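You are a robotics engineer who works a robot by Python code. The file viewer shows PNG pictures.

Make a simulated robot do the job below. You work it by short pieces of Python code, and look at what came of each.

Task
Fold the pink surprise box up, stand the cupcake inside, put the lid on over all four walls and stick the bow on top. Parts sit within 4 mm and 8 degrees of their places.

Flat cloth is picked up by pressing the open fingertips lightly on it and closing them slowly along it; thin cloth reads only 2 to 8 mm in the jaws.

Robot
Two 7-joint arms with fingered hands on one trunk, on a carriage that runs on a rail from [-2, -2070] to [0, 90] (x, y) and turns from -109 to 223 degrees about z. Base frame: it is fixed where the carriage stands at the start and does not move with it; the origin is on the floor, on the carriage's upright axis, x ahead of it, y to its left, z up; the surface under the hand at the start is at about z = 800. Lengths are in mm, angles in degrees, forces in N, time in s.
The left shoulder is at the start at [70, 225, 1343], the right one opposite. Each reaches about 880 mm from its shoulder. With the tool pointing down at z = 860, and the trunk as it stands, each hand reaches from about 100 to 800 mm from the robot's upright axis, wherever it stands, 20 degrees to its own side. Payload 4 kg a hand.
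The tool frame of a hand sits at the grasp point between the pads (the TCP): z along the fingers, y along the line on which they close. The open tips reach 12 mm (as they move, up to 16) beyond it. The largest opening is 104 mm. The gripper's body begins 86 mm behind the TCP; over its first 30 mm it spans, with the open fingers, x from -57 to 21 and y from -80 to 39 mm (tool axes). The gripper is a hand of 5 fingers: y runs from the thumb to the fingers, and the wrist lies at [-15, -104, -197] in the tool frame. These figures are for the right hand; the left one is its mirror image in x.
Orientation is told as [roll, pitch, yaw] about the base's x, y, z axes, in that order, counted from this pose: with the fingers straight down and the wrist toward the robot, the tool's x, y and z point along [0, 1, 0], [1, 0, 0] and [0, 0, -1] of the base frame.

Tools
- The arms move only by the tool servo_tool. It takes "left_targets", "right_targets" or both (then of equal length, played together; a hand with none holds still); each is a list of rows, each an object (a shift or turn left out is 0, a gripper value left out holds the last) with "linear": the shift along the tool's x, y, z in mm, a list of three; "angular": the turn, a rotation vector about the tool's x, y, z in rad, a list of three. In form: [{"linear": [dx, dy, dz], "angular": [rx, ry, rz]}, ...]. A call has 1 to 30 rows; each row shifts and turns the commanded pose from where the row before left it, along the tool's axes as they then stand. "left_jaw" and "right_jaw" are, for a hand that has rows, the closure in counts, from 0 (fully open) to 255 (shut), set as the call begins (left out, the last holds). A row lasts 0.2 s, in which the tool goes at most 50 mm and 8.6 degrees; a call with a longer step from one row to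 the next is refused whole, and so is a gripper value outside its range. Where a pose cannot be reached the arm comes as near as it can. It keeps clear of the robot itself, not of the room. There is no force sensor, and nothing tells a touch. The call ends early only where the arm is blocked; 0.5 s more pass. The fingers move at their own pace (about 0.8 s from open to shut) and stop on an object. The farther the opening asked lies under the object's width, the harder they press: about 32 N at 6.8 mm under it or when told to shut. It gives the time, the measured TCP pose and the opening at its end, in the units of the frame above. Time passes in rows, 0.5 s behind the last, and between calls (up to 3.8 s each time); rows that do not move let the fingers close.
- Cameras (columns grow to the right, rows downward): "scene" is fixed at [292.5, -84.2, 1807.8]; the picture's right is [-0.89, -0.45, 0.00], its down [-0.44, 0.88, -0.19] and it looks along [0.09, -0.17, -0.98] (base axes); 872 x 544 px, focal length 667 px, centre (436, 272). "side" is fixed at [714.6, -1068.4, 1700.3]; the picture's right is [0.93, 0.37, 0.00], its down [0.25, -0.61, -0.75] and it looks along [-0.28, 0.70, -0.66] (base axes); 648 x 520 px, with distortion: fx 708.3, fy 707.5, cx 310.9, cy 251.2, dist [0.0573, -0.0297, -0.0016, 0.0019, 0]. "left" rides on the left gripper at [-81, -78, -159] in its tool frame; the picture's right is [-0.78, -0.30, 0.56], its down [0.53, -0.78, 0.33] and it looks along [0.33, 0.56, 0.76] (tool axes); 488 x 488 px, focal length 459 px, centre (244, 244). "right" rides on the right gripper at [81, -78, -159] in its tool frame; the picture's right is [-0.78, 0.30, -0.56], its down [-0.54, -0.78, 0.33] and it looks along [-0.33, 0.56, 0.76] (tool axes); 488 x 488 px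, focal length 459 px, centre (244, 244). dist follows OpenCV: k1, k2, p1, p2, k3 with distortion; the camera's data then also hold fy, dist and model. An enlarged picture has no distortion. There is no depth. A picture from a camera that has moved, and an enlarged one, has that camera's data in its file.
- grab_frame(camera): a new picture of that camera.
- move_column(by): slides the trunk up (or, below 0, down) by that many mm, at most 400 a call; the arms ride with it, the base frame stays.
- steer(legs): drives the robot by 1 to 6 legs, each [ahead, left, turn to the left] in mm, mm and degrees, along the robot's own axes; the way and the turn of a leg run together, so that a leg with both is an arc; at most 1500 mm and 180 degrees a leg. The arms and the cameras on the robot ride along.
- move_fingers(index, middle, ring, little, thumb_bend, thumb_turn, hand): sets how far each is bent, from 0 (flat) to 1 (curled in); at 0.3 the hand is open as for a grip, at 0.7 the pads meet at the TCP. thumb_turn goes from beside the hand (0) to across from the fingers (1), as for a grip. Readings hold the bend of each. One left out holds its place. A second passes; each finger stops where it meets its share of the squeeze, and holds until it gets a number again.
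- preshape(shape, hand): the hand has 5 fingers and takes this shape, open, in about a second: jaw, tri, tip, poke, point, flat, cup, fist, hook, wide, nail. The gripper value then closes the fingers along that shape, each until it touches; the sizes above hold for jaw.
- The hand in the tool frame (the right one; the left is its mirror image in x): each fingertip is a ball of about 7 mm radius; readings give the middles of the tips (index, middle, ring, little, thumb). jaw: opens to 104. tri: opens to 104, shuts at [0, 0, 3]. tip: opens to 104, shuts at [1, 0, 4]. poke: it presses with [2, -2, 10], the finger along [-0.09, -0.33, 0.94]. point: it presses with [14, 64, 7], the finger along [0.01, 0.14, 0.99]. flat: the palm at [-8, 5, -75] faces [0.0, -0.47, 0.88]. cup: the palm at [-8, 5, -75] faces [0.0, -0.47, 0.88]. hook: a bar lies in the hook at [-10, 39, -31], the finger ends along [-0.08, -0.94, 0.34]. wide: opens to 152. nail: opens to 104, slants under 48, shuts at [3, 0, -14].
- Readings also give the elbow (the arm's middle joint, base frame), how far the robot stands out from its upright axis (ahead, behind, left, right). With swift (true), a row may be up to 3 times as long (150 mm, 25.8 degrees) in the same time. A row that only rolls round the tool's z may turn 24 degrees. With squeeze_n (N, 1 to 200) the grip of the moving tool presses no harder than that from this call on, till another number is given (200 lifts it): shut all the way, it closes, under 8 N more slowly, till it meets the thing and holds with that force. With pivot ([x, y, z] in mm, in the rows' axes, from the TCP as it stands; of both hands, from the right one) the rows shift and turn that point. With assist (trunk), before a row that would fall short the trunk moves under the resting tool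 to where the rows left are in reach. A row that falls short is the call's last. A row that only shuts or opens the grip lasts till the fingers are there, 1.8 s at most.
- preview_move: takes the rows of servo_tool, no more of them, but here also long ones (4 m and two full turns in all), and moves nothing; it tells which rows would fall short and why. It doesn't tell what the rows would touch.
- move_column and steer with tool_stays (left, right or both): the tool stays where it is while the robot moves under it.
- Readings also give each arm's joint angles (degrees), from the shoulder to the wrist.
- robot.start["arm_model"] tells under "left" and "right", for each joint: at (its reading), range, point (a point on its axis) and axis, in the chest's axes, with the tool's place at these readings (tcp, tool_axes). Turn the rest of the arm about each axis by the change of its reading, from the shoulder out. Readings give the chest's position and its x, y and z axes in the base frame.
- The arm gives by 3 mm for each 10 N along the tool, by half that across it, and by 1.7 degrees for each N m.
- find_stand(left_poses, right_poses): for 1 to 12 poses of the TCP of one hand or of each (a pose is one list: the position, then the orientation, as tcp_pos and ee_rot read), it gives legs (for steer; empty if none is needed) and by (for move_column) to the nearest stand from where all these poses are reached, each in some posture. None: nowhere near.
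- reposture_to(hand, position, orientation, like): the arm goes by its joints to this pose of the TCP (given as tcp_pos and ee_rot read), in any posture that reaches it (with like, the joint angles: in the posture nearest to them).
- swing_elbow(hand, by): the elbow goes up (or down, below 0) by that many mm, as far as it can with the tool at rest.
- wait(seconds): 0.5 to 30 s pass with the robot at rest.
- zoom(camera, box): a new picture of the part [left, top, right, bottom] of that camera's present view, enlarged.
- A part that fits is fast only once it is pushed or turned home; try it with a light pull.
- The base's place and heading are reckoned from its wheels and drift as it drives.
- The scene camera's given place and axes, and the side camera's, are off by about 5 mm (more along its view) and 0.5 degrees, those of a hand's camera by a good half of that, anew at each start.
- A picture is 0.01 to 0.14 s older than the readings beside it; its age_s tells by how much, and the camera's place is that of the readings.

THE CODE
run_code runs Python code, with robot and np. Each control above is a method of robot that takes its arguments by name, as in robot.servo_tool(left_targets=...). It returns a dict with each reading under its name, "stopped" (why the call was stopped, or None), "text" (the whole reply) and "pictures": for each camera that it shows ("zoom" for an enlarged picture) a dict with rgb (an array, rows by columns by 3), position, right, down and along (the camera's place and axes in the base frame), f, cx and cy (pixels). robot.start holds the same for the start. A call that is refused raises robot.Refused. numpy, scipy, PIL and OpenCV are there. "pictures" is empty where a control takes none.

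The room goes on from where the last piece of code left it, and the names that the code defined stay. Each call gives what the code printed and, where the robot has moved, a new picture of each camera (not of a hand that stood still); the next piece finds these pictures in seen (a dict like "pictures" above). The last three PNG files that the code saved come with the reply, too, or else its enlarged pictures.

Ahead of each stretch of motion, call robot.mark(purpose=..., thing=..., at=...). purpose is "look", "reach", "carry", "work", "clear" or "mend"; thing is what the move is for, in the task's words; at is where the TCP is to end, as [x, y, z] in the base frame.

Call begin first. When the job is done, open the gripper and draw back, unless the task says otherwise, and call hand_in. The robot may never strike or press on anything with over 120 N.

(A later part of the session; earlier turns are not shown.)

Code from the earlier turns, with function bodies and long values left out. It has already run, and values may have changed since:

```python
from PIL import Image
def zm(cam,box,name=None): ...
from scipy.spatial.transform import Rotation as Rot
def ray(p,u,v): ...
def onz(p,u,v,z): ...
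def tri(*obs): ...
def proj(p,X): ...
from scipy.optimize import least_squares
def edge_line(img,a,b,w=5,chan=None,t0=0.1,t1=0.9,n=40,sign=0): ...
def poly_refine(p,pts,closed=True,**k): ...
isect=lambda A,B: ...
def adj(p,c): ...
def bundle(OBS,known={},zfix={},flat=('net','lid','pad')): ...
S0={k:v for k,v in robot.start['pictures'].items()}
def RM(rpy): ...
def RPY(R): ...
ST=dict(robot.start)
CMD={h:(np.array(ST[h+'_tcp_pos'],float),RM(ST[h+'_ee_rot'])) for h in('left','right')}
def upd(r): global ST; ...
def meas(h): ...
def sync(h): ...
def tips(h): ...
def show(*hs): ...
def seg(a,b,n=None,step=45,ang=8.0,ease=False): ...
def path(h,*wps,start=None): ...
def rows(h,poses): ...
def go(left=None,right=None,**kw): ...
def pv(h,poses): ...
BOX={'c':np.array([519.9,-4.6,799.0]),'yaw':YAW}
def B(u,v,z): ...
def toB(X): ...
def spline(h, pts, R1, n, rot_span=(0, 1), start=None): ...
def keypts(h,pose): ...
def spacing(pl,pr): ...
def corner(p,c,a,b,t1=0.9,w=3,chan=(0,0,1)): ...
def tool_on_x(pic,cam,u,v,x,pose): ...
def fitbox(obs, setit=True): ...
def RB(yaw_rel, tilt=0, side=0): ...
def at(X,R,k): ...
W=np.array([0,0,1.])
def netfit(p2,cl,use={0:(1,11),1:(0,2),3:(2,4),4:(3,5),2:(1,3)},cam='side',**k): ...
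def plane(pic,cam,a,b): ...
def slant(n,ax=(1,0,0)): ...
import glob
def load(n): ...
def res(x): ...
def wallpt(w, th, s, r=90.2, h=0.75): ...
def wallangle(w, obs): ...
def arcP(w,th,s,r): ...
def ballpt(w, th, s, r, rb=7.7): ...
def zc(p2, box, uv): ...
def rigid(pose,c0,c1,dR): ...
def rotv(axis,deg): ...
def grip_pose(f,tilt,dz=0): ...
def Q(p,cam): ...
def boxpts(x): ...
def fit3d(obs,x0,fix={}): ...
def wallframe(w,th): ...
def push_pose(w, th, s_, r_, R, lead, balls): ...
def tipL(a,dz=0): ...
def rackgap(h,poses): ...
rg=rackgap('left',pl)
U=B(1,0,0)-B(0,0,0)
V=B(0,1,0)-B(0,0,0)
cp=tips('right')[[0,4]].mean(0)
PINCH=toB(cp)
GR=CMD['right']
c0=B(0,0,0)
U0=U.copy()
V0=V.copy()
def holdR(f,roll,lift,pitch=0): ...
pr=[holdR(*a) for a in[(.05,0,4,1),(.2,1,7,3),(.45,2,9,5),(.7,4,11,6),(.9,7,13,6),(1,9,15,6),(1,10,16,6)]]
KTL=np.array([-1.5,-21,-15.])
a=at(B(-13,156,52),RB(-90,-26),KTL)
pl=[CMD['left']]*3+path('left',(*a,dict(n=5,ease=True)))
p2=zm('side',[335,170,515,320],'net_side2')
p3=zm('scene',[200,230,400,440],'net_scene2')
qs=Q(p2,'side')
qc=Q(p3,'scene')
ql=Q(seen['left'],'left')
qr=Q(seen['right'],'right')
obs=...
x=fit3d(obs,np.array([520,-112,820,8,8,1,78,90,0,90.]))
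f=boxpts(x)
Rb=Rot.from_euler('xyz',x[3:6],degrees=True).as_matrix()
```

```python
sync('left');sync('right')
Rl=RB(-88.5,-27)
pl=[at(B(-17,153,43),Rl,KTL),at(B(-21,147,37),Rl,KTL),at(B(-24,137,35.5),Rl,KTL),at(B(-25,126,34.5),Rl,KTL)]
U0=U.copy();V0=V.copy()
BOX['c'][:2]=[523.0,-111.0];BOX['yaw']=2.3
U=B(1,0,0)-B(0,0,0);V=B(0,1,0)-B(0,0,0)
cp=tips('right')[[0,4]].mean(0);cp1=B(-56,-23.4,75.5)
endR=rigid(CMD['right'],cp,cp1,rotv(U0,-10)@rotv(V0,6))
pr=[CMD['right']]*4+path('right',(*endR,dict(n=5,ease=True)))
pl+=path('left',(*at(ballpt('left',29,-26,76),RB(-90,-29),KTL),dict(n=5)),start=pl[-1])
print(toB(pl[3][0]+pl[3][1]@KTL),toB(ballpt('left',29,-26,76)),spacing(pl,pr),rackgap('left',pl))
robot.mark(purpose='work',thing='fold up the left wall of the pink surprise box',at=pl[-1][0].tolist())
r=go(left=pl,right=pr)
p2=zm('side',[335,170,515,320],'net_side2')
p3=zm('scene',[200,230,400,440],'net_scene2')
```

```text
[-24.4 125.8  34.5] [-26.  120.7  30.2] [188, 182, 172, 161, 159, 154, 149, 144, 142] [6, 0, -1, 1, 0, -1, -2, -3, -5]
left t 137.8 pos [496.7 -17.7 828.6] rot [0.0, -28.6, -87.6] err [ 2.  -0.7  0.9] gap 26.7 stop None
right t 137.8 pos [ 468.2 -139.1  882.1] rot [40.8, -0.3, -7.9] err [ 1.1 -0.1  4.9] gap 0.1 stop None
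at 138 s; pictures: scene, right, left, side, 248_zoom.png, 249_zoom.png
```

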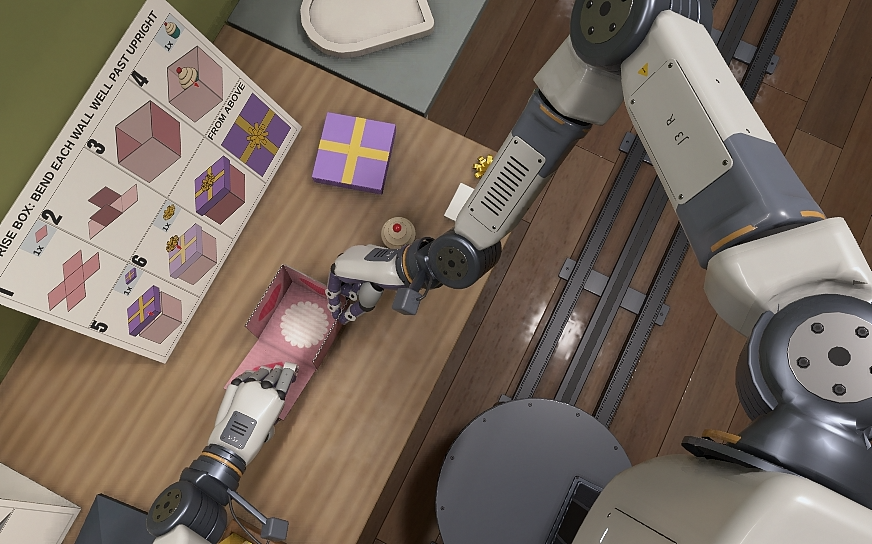

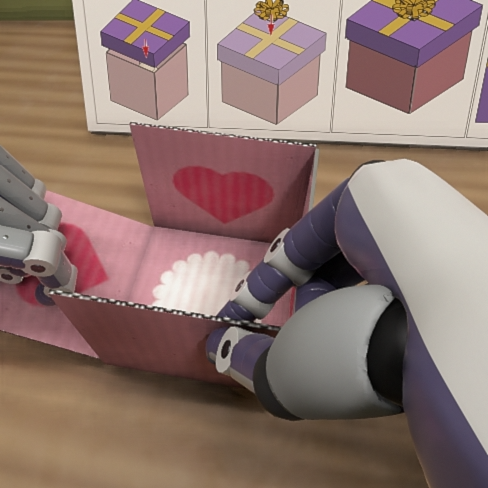

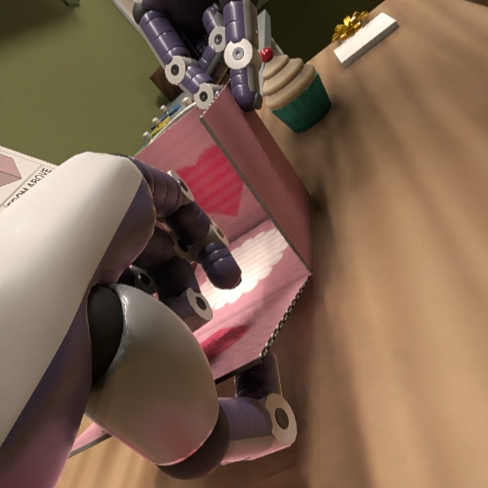

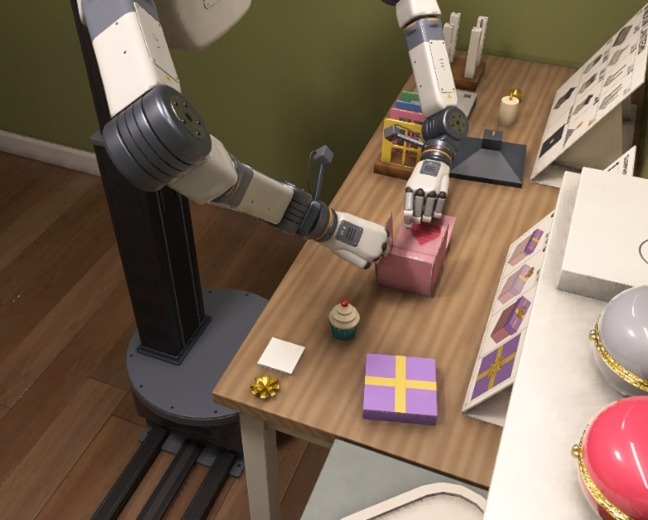

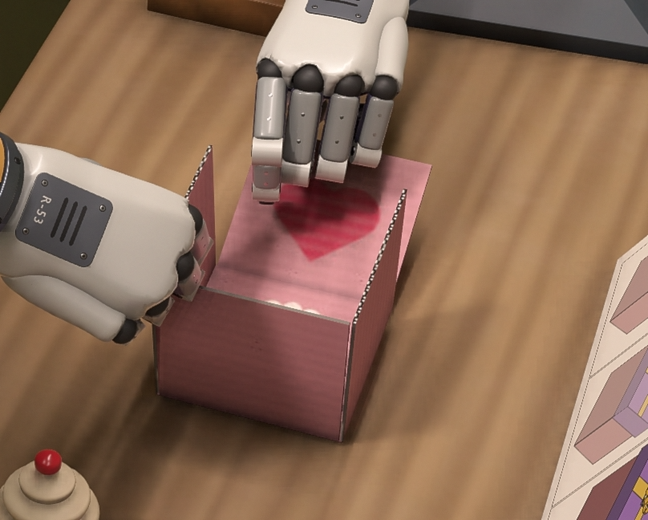

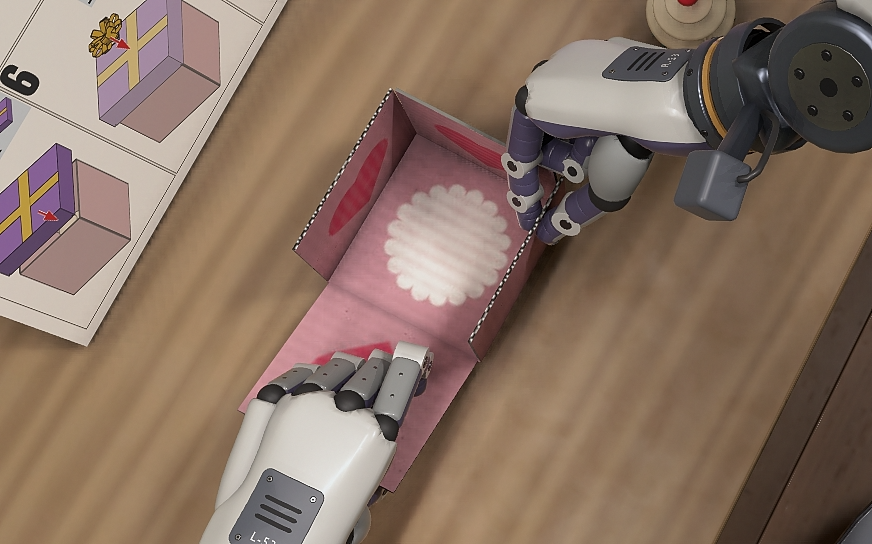

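```python
qs=Q(p2,'side');qc=Q(p3,'scene');ql=Q(seen['left'],'left');qr=Q(seen['right'],'right')
obs=[(qs,('left',48.6),(431,165)),(qs,('far',-50.1,0),(343,441)),(qs,('far',-50.1),(354,323)),(qs,('far',50.1),(404,190)),(qs,('near',50.1),(210,147)),(qs,('near',-50.1,0),(158,394)),(qs,('right',-48.6),(205,288)),
(qc,('far',50.1),(294,249)),(qc,('far',-50.1),(391,90)),(qc,('near',50.1),(470,342)),(qc,('left',-48.6),(394,493)),(qc,('left',48.6),(238,411)),(qc,('left',48.6,0),(330,282)),(qc,('near',50.1,0),(479,361)),(ql,('left',-48.6),(262,355)),(qr,('near',50.1),(52,292))]
x=fit3d(obs,np.array([523,-112,803,2,-2,2,88,90,25,90.]))
f=boxpts(x)
print([toB(f('right',s_,0)) for s_ in(-48.6,48.6)],[toB(f('left',s_,0)) for s_ in(-48.6,48.6)])
print(toB(tips('left'))[[0,4]],toB(tips('right'))[[0,4]],keypts('left',meas('left'))[:3])
a0=S0['side']['rgb'][70:200,365:475];a1=seen['side']['rgb'][70:200,365:475]
Image.fromarray(np.hstack([a0,a1])).resize((1100,650),Image.LANCZOS).save('rack.png')
```

```text
fit [526.9, -104.6, 805.5, 6.1, 3.8, 2.0, 80.7, 96.3, 16.9, 90.0] max res 10.1
[array([-44.9, -43.5,   4.2]), array([ 52.1, -44. ,  -2.2])] [array([-43.7,  56.2,  14.8]), array([53.3, 55.6,  8.4])]
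[[-24.7  81.9  50.8]
 [-24.8 120.   30. ]] [[-49.5 -23.8  80.9]
 [-59.9 -22.3  79.7]] [[409.7 123.4 930.9]
 [439.8 145.2 943.6]
 [503.9 168.4 951.8]]
at 138 s; pictures: rack.png
```

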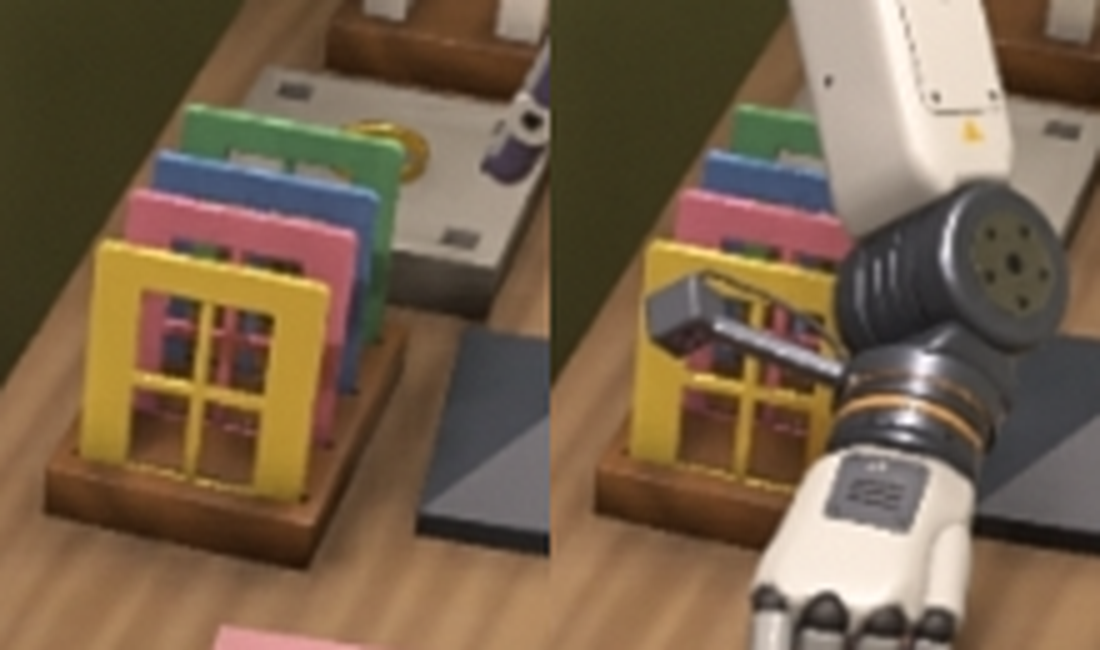

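```python
def fit3d(obs,x0,fix={},show_res=False):
    def res(x):
        f=boxpts(x);r=[]
        for q,key,uv in obs:
            X=f(*key);r+=list((proj(q,X)-uv)*np.linalg.norm(X-q['position'])/q['f'])
        r+=list((x-x0)*0.01)
        for i,(v,sg) in fix.items():r.append((x[i]-v)/sg)
        return np.array(r)
    s=least_squares(res,np.array(x0,float),loss='cauchy',f_scale=1.0);e=np.linalg.norm(s.fun[:2*len(obs)].reshape(-1,2),axis=1)
    print('fit',np.round(s.x,1).tolist(),'res',e.round(1).tolist());return s.x
x=fit3d(obs,np.array([523,-112,803,2,-2,2,88,90,25,90.]))
f=boxpts(x)
print([toB(f('right',s_,0)) for s_ in(-48.6,48.6)],[toB(f('left',s_,0)) for s_ in(-48.6,48.6)])
```

```text
fit [524.8, -104.7, 805.2, 5.9, -1.7, -0.3, 87.4, 89.6, 19.0, 85.7] res [0.1, 0.3, 0.3, 0.7, 0.1, 0.7, 24.3, 0.8, 0.8, 0.1, 0.3, 0.3, 0.5, 0.9, 0.3, 1.4]
[array([-48.7, -41.4,  -0.5]), array([ 48.3, -45.9,   2.3])] [array([-44.4,  58.1,   9.7]), array([52.6, 53.7, 12.5])]
at 138 s; pictures: none, as the robot has not moved
```

```python
p,R=CMD['right']
pr=path('right',(p+7*V-1*U+0.5*W,rotv(U,-3)@R,dict(n=3)))
BOX['c'][:2]=[524.5,-104.6];BOX['yaw']=-0.3
U=B(1,0,0)-B(0,0,0);V=B(0,1,0)-B(0,0,0)
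sync('left')
pl=[at(ballpt('left',t,s_,r_),RB(-90,tl),KTL) for t,s_,r_,tl in[(32,-26,72,-29),(38,-26,76,-30),(48,-26,77,-31),(59,-25,77,-32),(70,-21,77,-33),(78,-15,77,-34),(82,-11,76,-35)]]
rg=rackgap('left',pl);print(rg,spacing(pl,pr))
r=go(left=pl,right=pr)
print(toB(tips('left'))[[0,4]],toB(tips('right'))[[0,4]])
p2=zm('side',[335,170,515,320],'net_side2')
p3=zm('scene',[200,230,400,440],'net_scene2')
```

```text
[3, 6, 14, 23, 34, 43, 46] [144, 140, 128, 117, 106, 99, 96]
left t 139.9 pos [515.5 -61.9 875.4] rot [0.2, -35.1, -90.8] err [ 0.3 -0.6  0.4] gap 27.2 stop None
right t 139.9 pos [ 464.5 -132.1  879.2] rot [38.2, -0.8, -8.1] err [-1.3 -0.   1.5] gap 0.1 stop None
[[-11.6  32.9  98.8]
 [-12.1  69.   76.1]] [[-53.6 -25.5  77.9]
 [-64.  -24.5  76.6]]
at 140 s; pictures: scene, right, left, side, 252_zoom.png, 253_zoom.png
```

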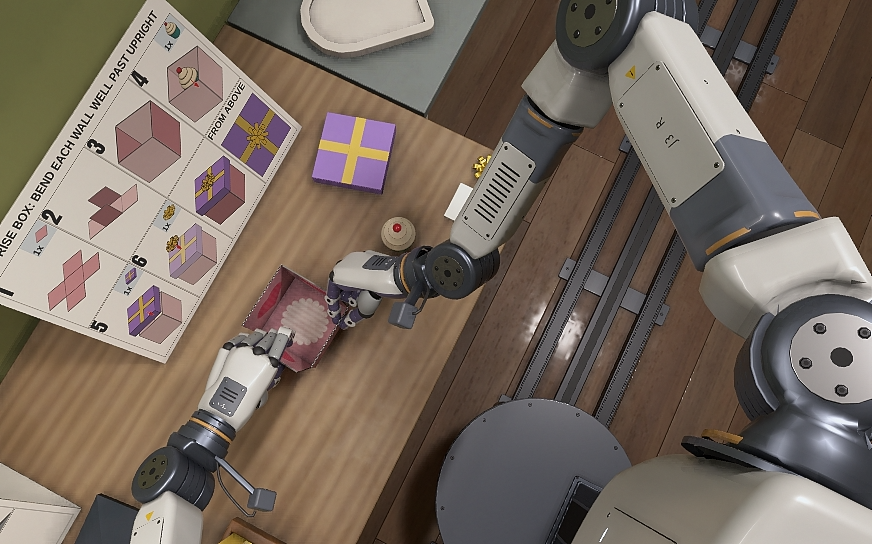

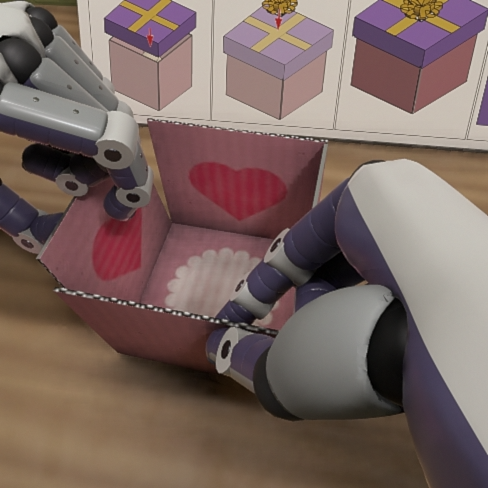

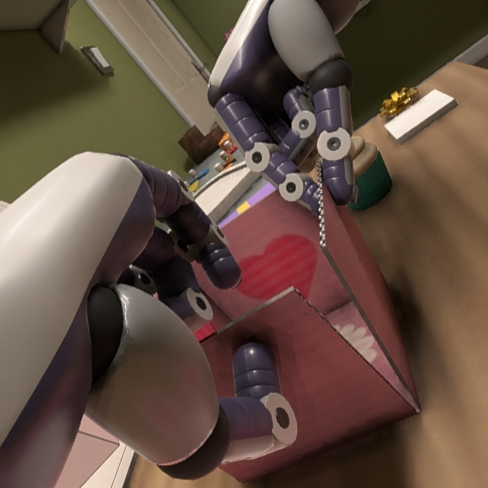

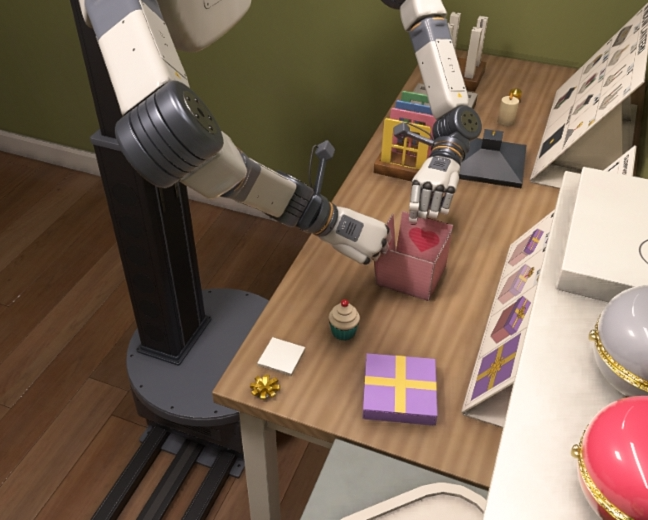

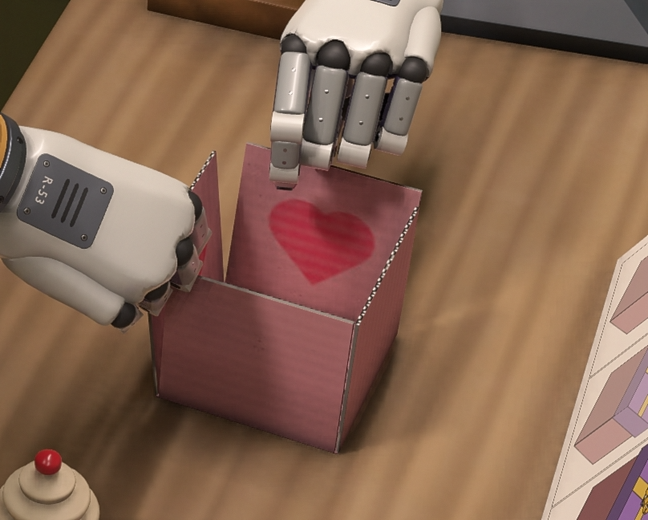

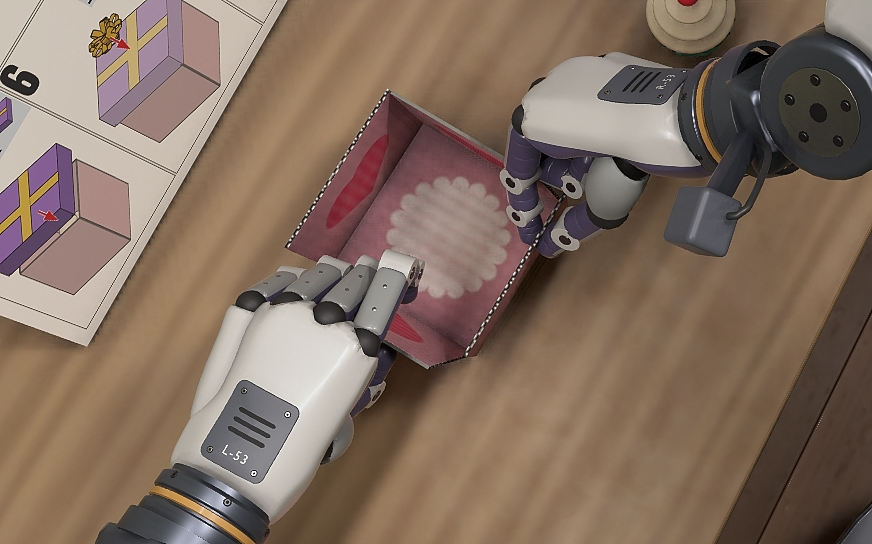

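```python
qs=Q(p2,'side');qc=Q(p3,'scene');ql=Q(seen['left'],'left');qr=Q(seen['right'],'right')
obs=[(qs,('left',48.6),(421,190)),(qs,('left',-48.6),(246,145)),(qs,('far',-50.1,0),(337,451)),(qs,('far',-50.1),(357,324)),(qs,('far',50.1),(417,208)),(qs,('near',50.1),(213,152)),(qs,('near',-50.1,0),(157,396)),(qs,('right',48.6),(354,321)),
(qc,('far',50.1),(287,245)),(qc,('far',-50.1),(388,91)),(qc,('near',50.1),(466,355)),(qc,('left',-48.6),(429,367)),(qc,('near',50.1,0),(477,354)),(ql,('left',-48.6),(294,289)),(ql,('near',50.1,0),(419,411)),(qr,('near',50.1),(57,291)),(qr,('far',50.1),(149,121))]
x=fit3d(obs,np.array([524,-105,801,0,0,-2,84,90,80,90.]))
f=boxpts(x)
print([toB(f('right',s_,0)) for s_ in(-48.6,48.6)],[toB(f('left',s_,0)) for s_ in(-48.6,48.6)])
```

```text
fit [527.6, -110.6, 800.3, 0.0, -0.5, -3.8, 82.5, 89.6, 80.3, 91.3] res [1.0, 0.7, 1.5, 0.4, 0.2, 0.3, 0.7, 0.0, 1.2, 1.8, 0.1, 0.2, 0.8, 2.5, 3.2, 1.0, 1.2]
[array([-48.5, -53. ,   0.6]), array([ 48.5, -59. ,   1.4])] [array([-42.3,  47. ,   0.7]), array([54.7, 41.1,  1.5])]
at 140 s; pictures: none, as the robot has not moved
```

```python
BOX['c'][:2]=[527.4,-110.4];BOX['yaw']=-3.8
U=B(1,0,0)-B(0,0,0);V=B(0,1,0)-B(0,0,0)
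sync('left');print(toB(tips('left'))[4])
pl=[at(ballpt('left',t,s_,r_),RB(-90,tl),KTL) for t,s_,r_,tl in[(85,-16,76,-35),(94,-13,75,-35),(104,-11,73,-35),(114,-10,70,-35),(124,-10,67,-35),(134,-10,63,-35),(143,-10,58,-34),(150,-10,55,-33),(154,-10,53,-33),(155.5,-10,53,-33)]]
print(spacing(pl,[meas('right')]))
r=go(left=pl)
print(toB(tips('left'))[[0,4]],toB(ballpt('left',155.5,-10,53)),ST['left_fingertips']);show('right')
p2=zm('side',[335,170,515,320],'net_side2')
p3=zm('scene',[200,230,400,440],'net_scene2')
```

```text
[-19.6  73.7  76.1]
[90, 82, 74, 68, 64, 64, 67, 71, 72, 72]
left t 142.3 pos [ 516.6 -128.9  829.2] rot [-0.3, -33.4, -93.7] err [-1.   1.3 -0.5] gap 27.3 stop None
[[-11.7 -29.6  52.4]
 [-11.9   6.9  29.2]] [-10.    5.4  30.4] [[-2.2, 21.7, -13.9], [8.4, -3.2, -47.1], [24.2, -7.2, -55.4], [37.0, -8.1, -62.1], [-2.4, -21.5, -14.7]]
right t 142.3 pos [ 465.4 -132.5  879. ] rot [38.1, -0.6, -8.0] err [-0.4 -0.4  1.3] gap 0.1 stop None
at 142 s; pictures: scene, left, side, 256_zoom.png, 257_zoom.png
```

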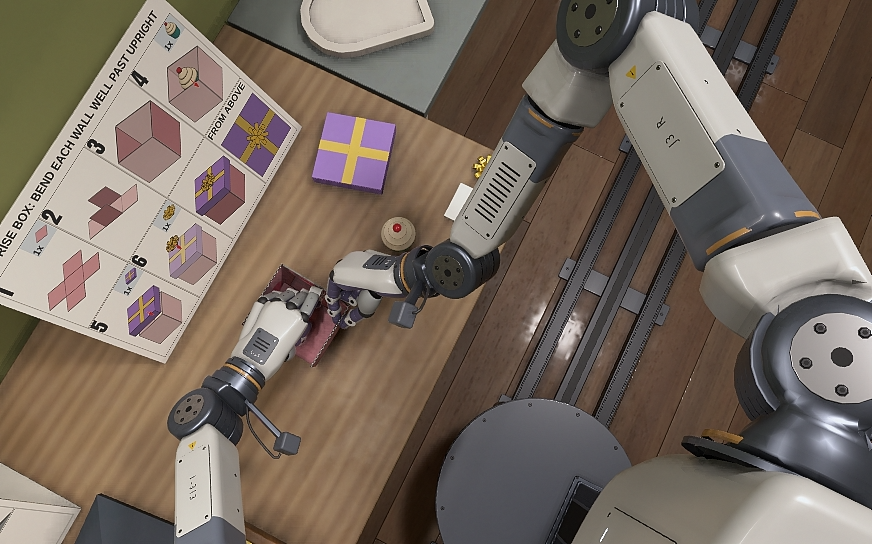

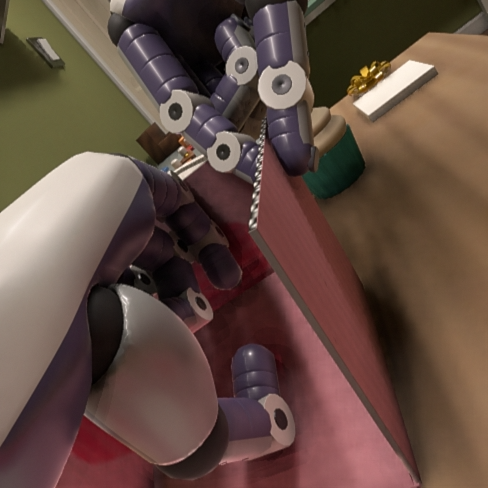

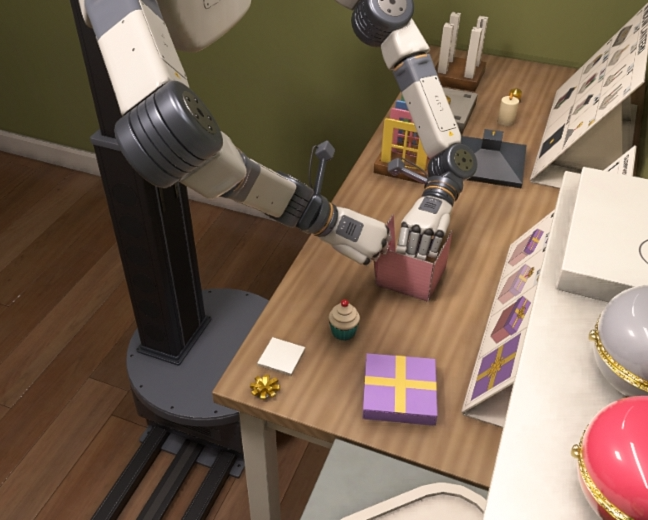

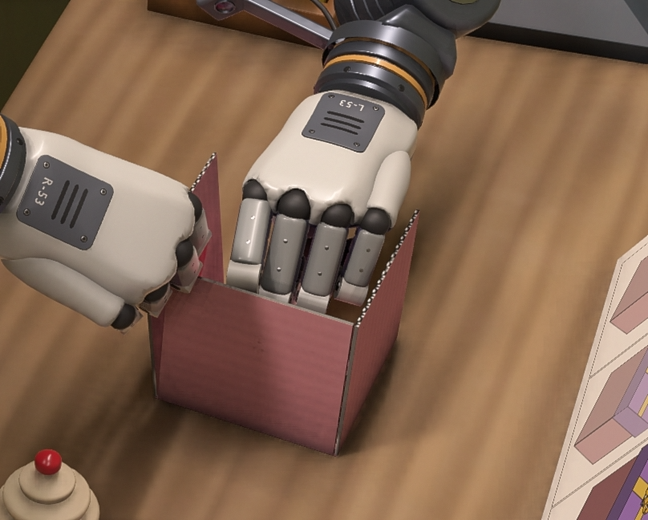

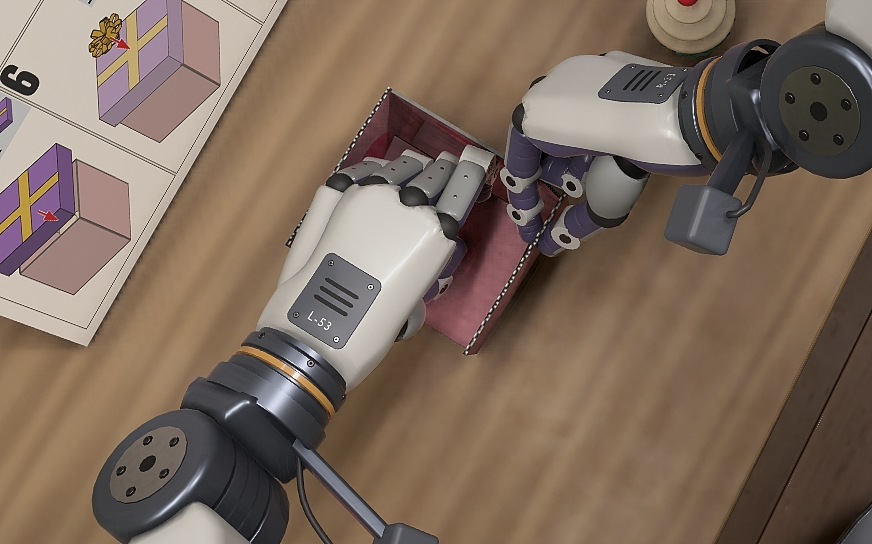

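```python
ql=Q(seen['left'],'left');qc=Q(p3,'scene')
for t in(150,153,156,159):print(t,proj(ql,[B(*wallpt('left',t,s_)) for s_ in(-48.6,-30,-10)]).ravel(),proj(qc,B(*wallpt('left',t,48.6))))
print(proj(ql,[B(*wallpt('near',82.5,50.1)),B(-50.1,50.1,.7)]),proj(ql,tips('left')[[0,4]]))
pa=zm('left',[190,230,310,350],'wl')
```

```text
150 [307.7 236.5 269.5 261.3 231.3 286.2] [388.4 139.6]
153 [313.4 241.3 275.8 265.6 238.  289.9] [392.2 137.6]
156 [319.1 246.5 281.9 270.1 244.5 293.9] [395.9 135.9]
159 [324.8 251.9 288.  275.  251.  298.2] [399.3 134.6]
[[257.5 220.3]
 [427.2 483.9]] [[224.7 271.4]
 [256.5 367.9]]
at 142 s; pictures: 259_zoom.png
```

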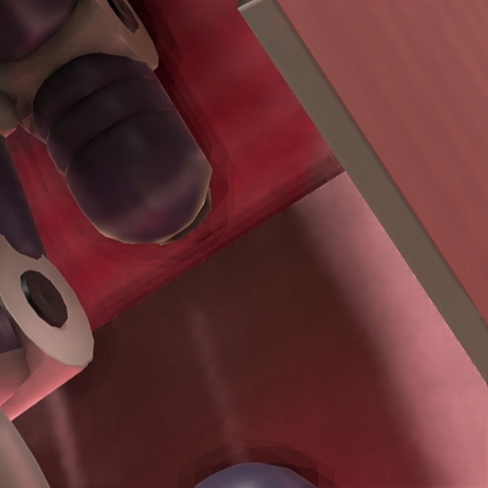

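```python
p,R=CMD['left']
r=go(left=[(p-1.8*W-0.8*V,R)])
print(ST['left_fingertips'][4])
pa=zm('left',[190,230,310,350],'wl')
r=upd(robot.wait(seconds=4.5))
pl=[at(ballpt('left',t,s_,r_),RB(-90,tl),KTL) for t,s_,r_,tl in[(149,-10,56,-33),(137,-10,62,-34),(123,-10,69,-34),(109,-10,78,-32),(97,-10,85,-28),(88,-10,94,-23),(82,-10,108,-17),(80,-10,125,-11)]]
pl+=spline('left',[(520,-20,975),(500,60,1010)],RB(-75,0),5,start=pl[-1])
print(spacing(pl,[meas('right')]),rackgap('left',pl))
robot.mark(purpose='clear',thing='left wall of the pink surprise box',at=pl[-1][0].tolist())
r=go(left=pl)
p2=zm('side',[335,170,515,320],'net_side2')
p3=zm('scene',[200,230,400,440],'net_scene2')
```

```text
left t 143.2 pos [ 516.6 -129.   828.8] rot [-0.1, -33.1, -93.6] err [-0.9  2.   0.9] gap 27.2 stop None
[-2.4, -21.5, -14.7]
[70, 64, 63, 69, 79, 90, 101, 110, 124, 155, 198, 227, 241] [102, 98, 94, 94, 99, 111, 131, 158, 170, 177, 182, 163, 155]
left t 150.9 pos [ 498.6   58.8 1006.8] rot [0.0, 0.0, -78.6] err [-1.4 -1.2 -3.2] gap 27.9 stop None
at 151 s; pictures: scene, left, side, 261_zoom.png, 264_zoom.png, 265_zoom.png
```

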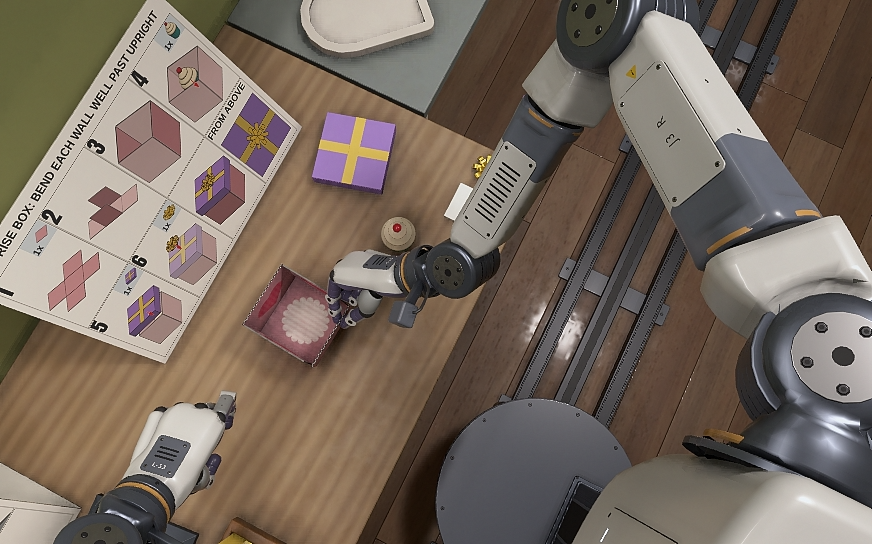

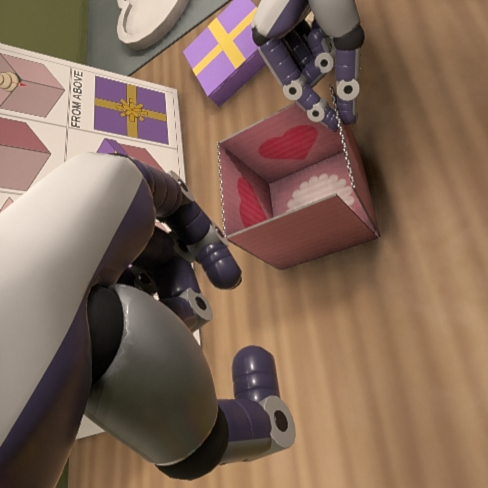

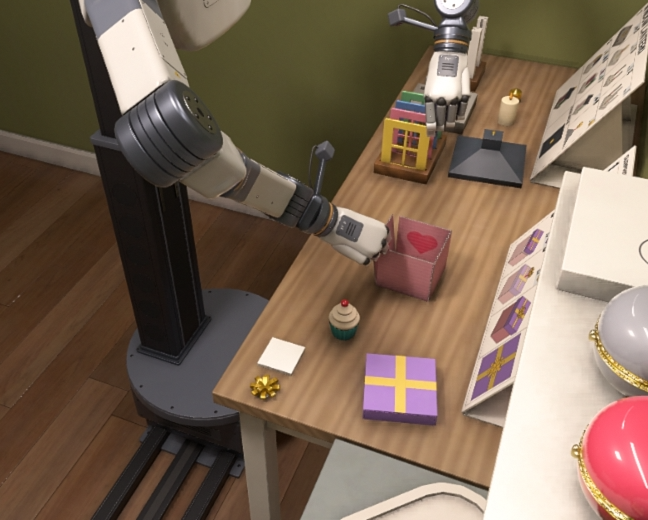

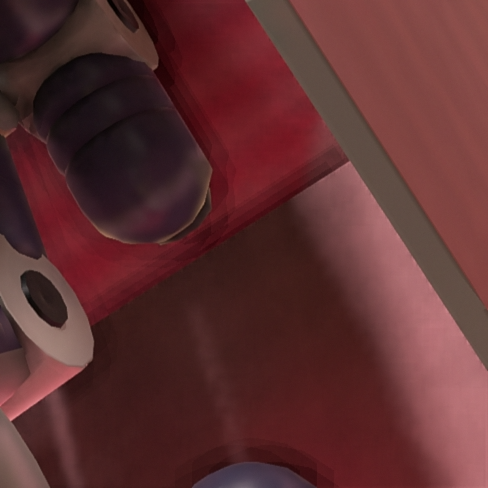

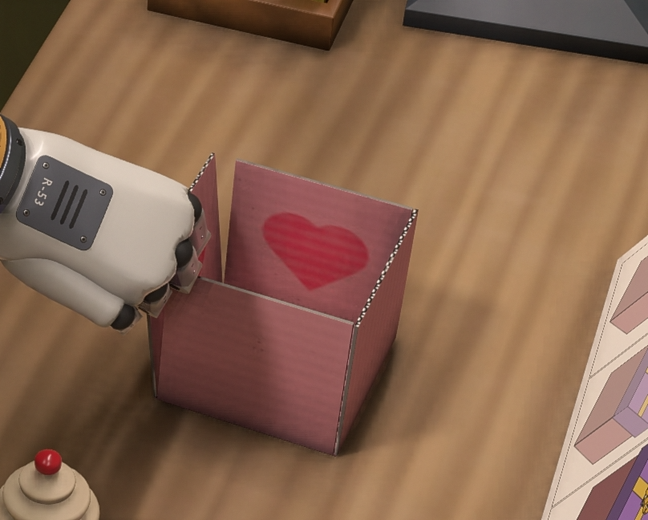

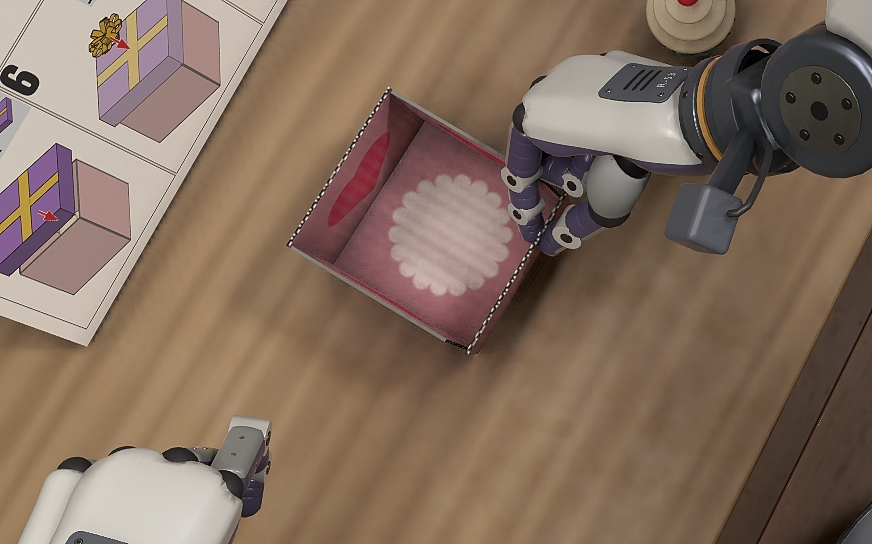

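```python
wallangle('left',[('side',p2,-48.6,(236,161)),('scene',p3,-48.6,(444,341))])
sync('right');sync('left')
cp=tips('right')[[0,4]].mean(0);pb=toB(cp);print(pb)
yaw0=BOX['yaw']
BOX['c'][:2]=[516,-22];BOX['yaw']=3.0
U=B(1,0,0)-B(0,0,0);V=B(0,1,0)-B(0,0,0)
cp1=B(-52.5,pb[1],pb[2]+0.8)
endR=rigid(CMD['right'],cp,cp1,rotv(W,3.0-yaw0))
pr=path('right',(*endR,dict(n=8,ease=True)))
pr=[(q+W*h_,Q_) for (q,Q_),h_ in zip(pr,[4,5,5,5,5,4,2,0])]
pl=path('left',((470,205,1015),RM([0,0,-75]),dict(n=6,ease=True)))
print(spacing(pl,pr),rackgap('left',pl))
robot.mark(purpose='carry',thing='pink surprise box',at=pr[-1][0].tolist())
r=go(left=pl,right=pr)
p3=zm('scene',[200,280,400,480],'net_scene2')
```

```text
left angle 91.0 res [0.6, -1.4, 0.3, -0.9]
[-60.5 -24.5  76.8]
[242, 257, 276, 294, 305, 303, 296, 293] [145, 124, 103, 89, 87, 88]
left t 152.7 pos [ 471.1  206.5 1016.9] rot [0.0, 0.2, -75.4] err [1.1 1.5 1.9] gap 27.9 stop None
right t 152.7 pos [465.2 -50.7 880.6] rot [38.1, -0.6, -1.5] err [0.4 0.4 0.7] gap 0.1 stop None
at 153 s; pictures: scene, right, left, side, 268_zoom.png
```

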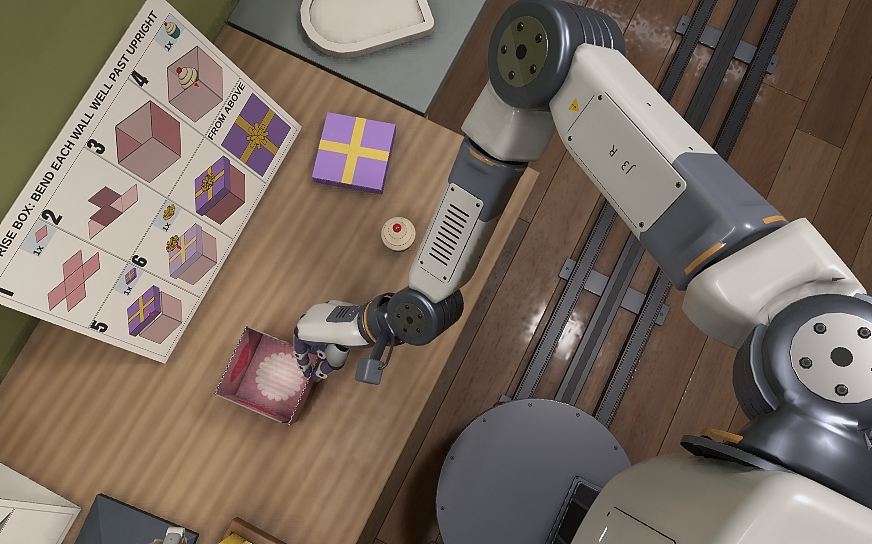

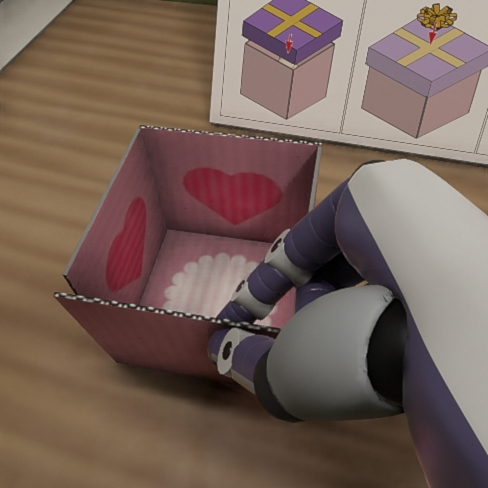

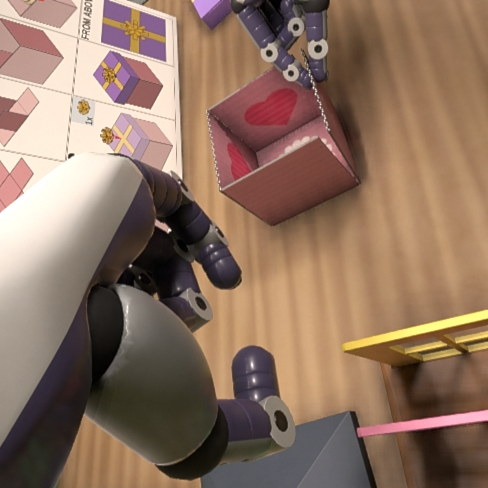

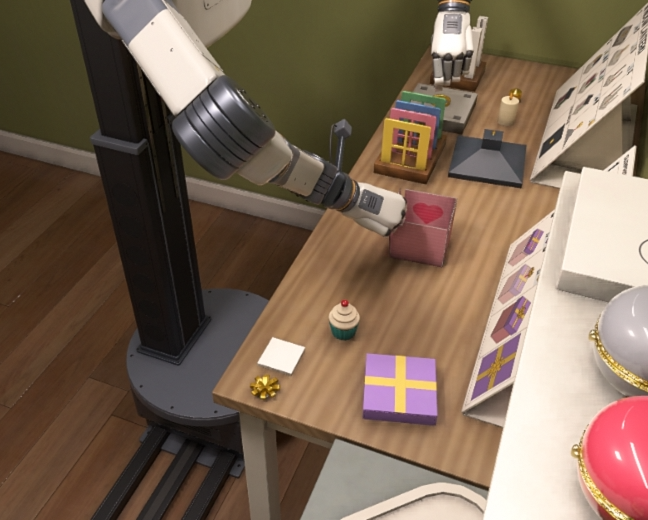

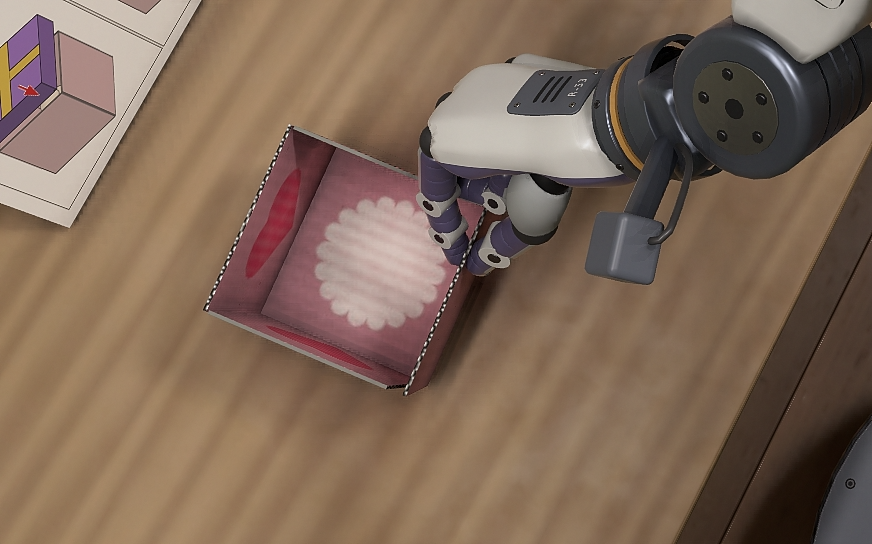

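```python
cs=zm('side',[322,293,368,345],'cup_s')
cc=zm('scene',[372,208,424,260],'cup_c')
fl=sorted(glob.glob('pics/*_left.png'));print(fl[-12:])
```

```text
['pics/223_left.png', 'pics/228_left.png', 'pics/231_left.png', 'pics/234_left.png', 'pics/237_left.png', 'pics/242_left.png', 'pics/246_left.png', 'pics/250_left.png', 'pics/254_left.png', 'pics/258_left.png', 'pics/266_left.png', 'pics/269_left.png']
at 153 s; pictures: 270_zoom.png, 271_zoom.png
```

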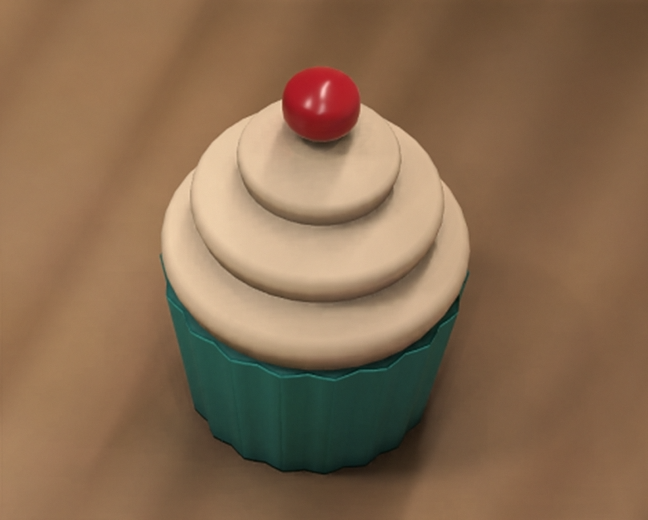

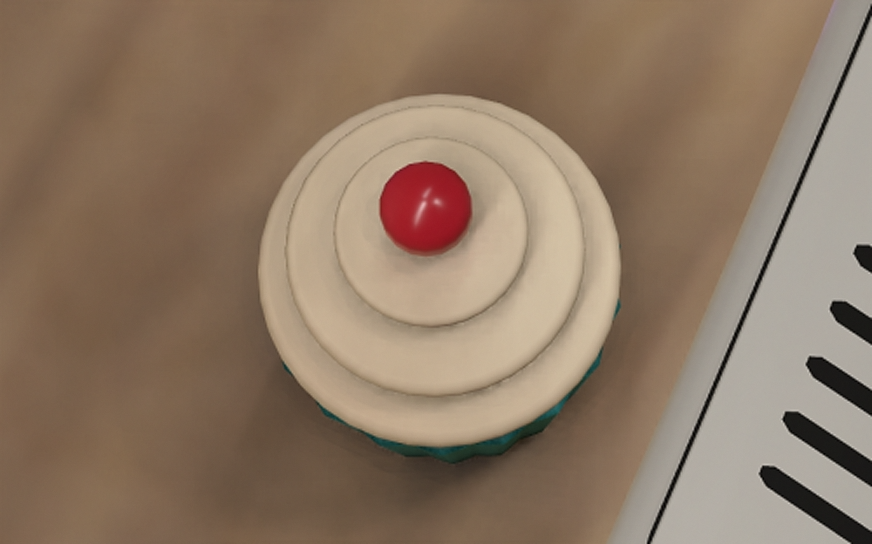

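```python
print(BOX, CMD)
p=robot.grab_frame(camera='side'); p2=robot.grab_frame(camera='scene')
from PIL import Image
Image.fromarray(p['pictures']['side']['rgb']).resize((1296,1040)).save('a_side.png')
Image.fromarray(p2['pictures']['scene']['rgb']).resize((1308,816)).save('a_scene.png')
print(p['text'])
```

```text
{'c': array([516. , -22. , 800.4]), 'yaw': 3.0} {'left': (array([ 470.,  205., 1015.]), array([[ 1. ,  0.3,  0. ],
       [ 0.3, -1. ,  0. ],
       [ 0. ,  0. , -1. ]])), 'right': (array([464.8, -51.1, 879.9]), array([[ 0. ,  1. ,  0. ],
       [ 0.8, -0. ,  0.6],
       [ 0.6,  0. , -0.8]]))}
taken
at 153 s; pictures: a_side.png, a_scene.png
```

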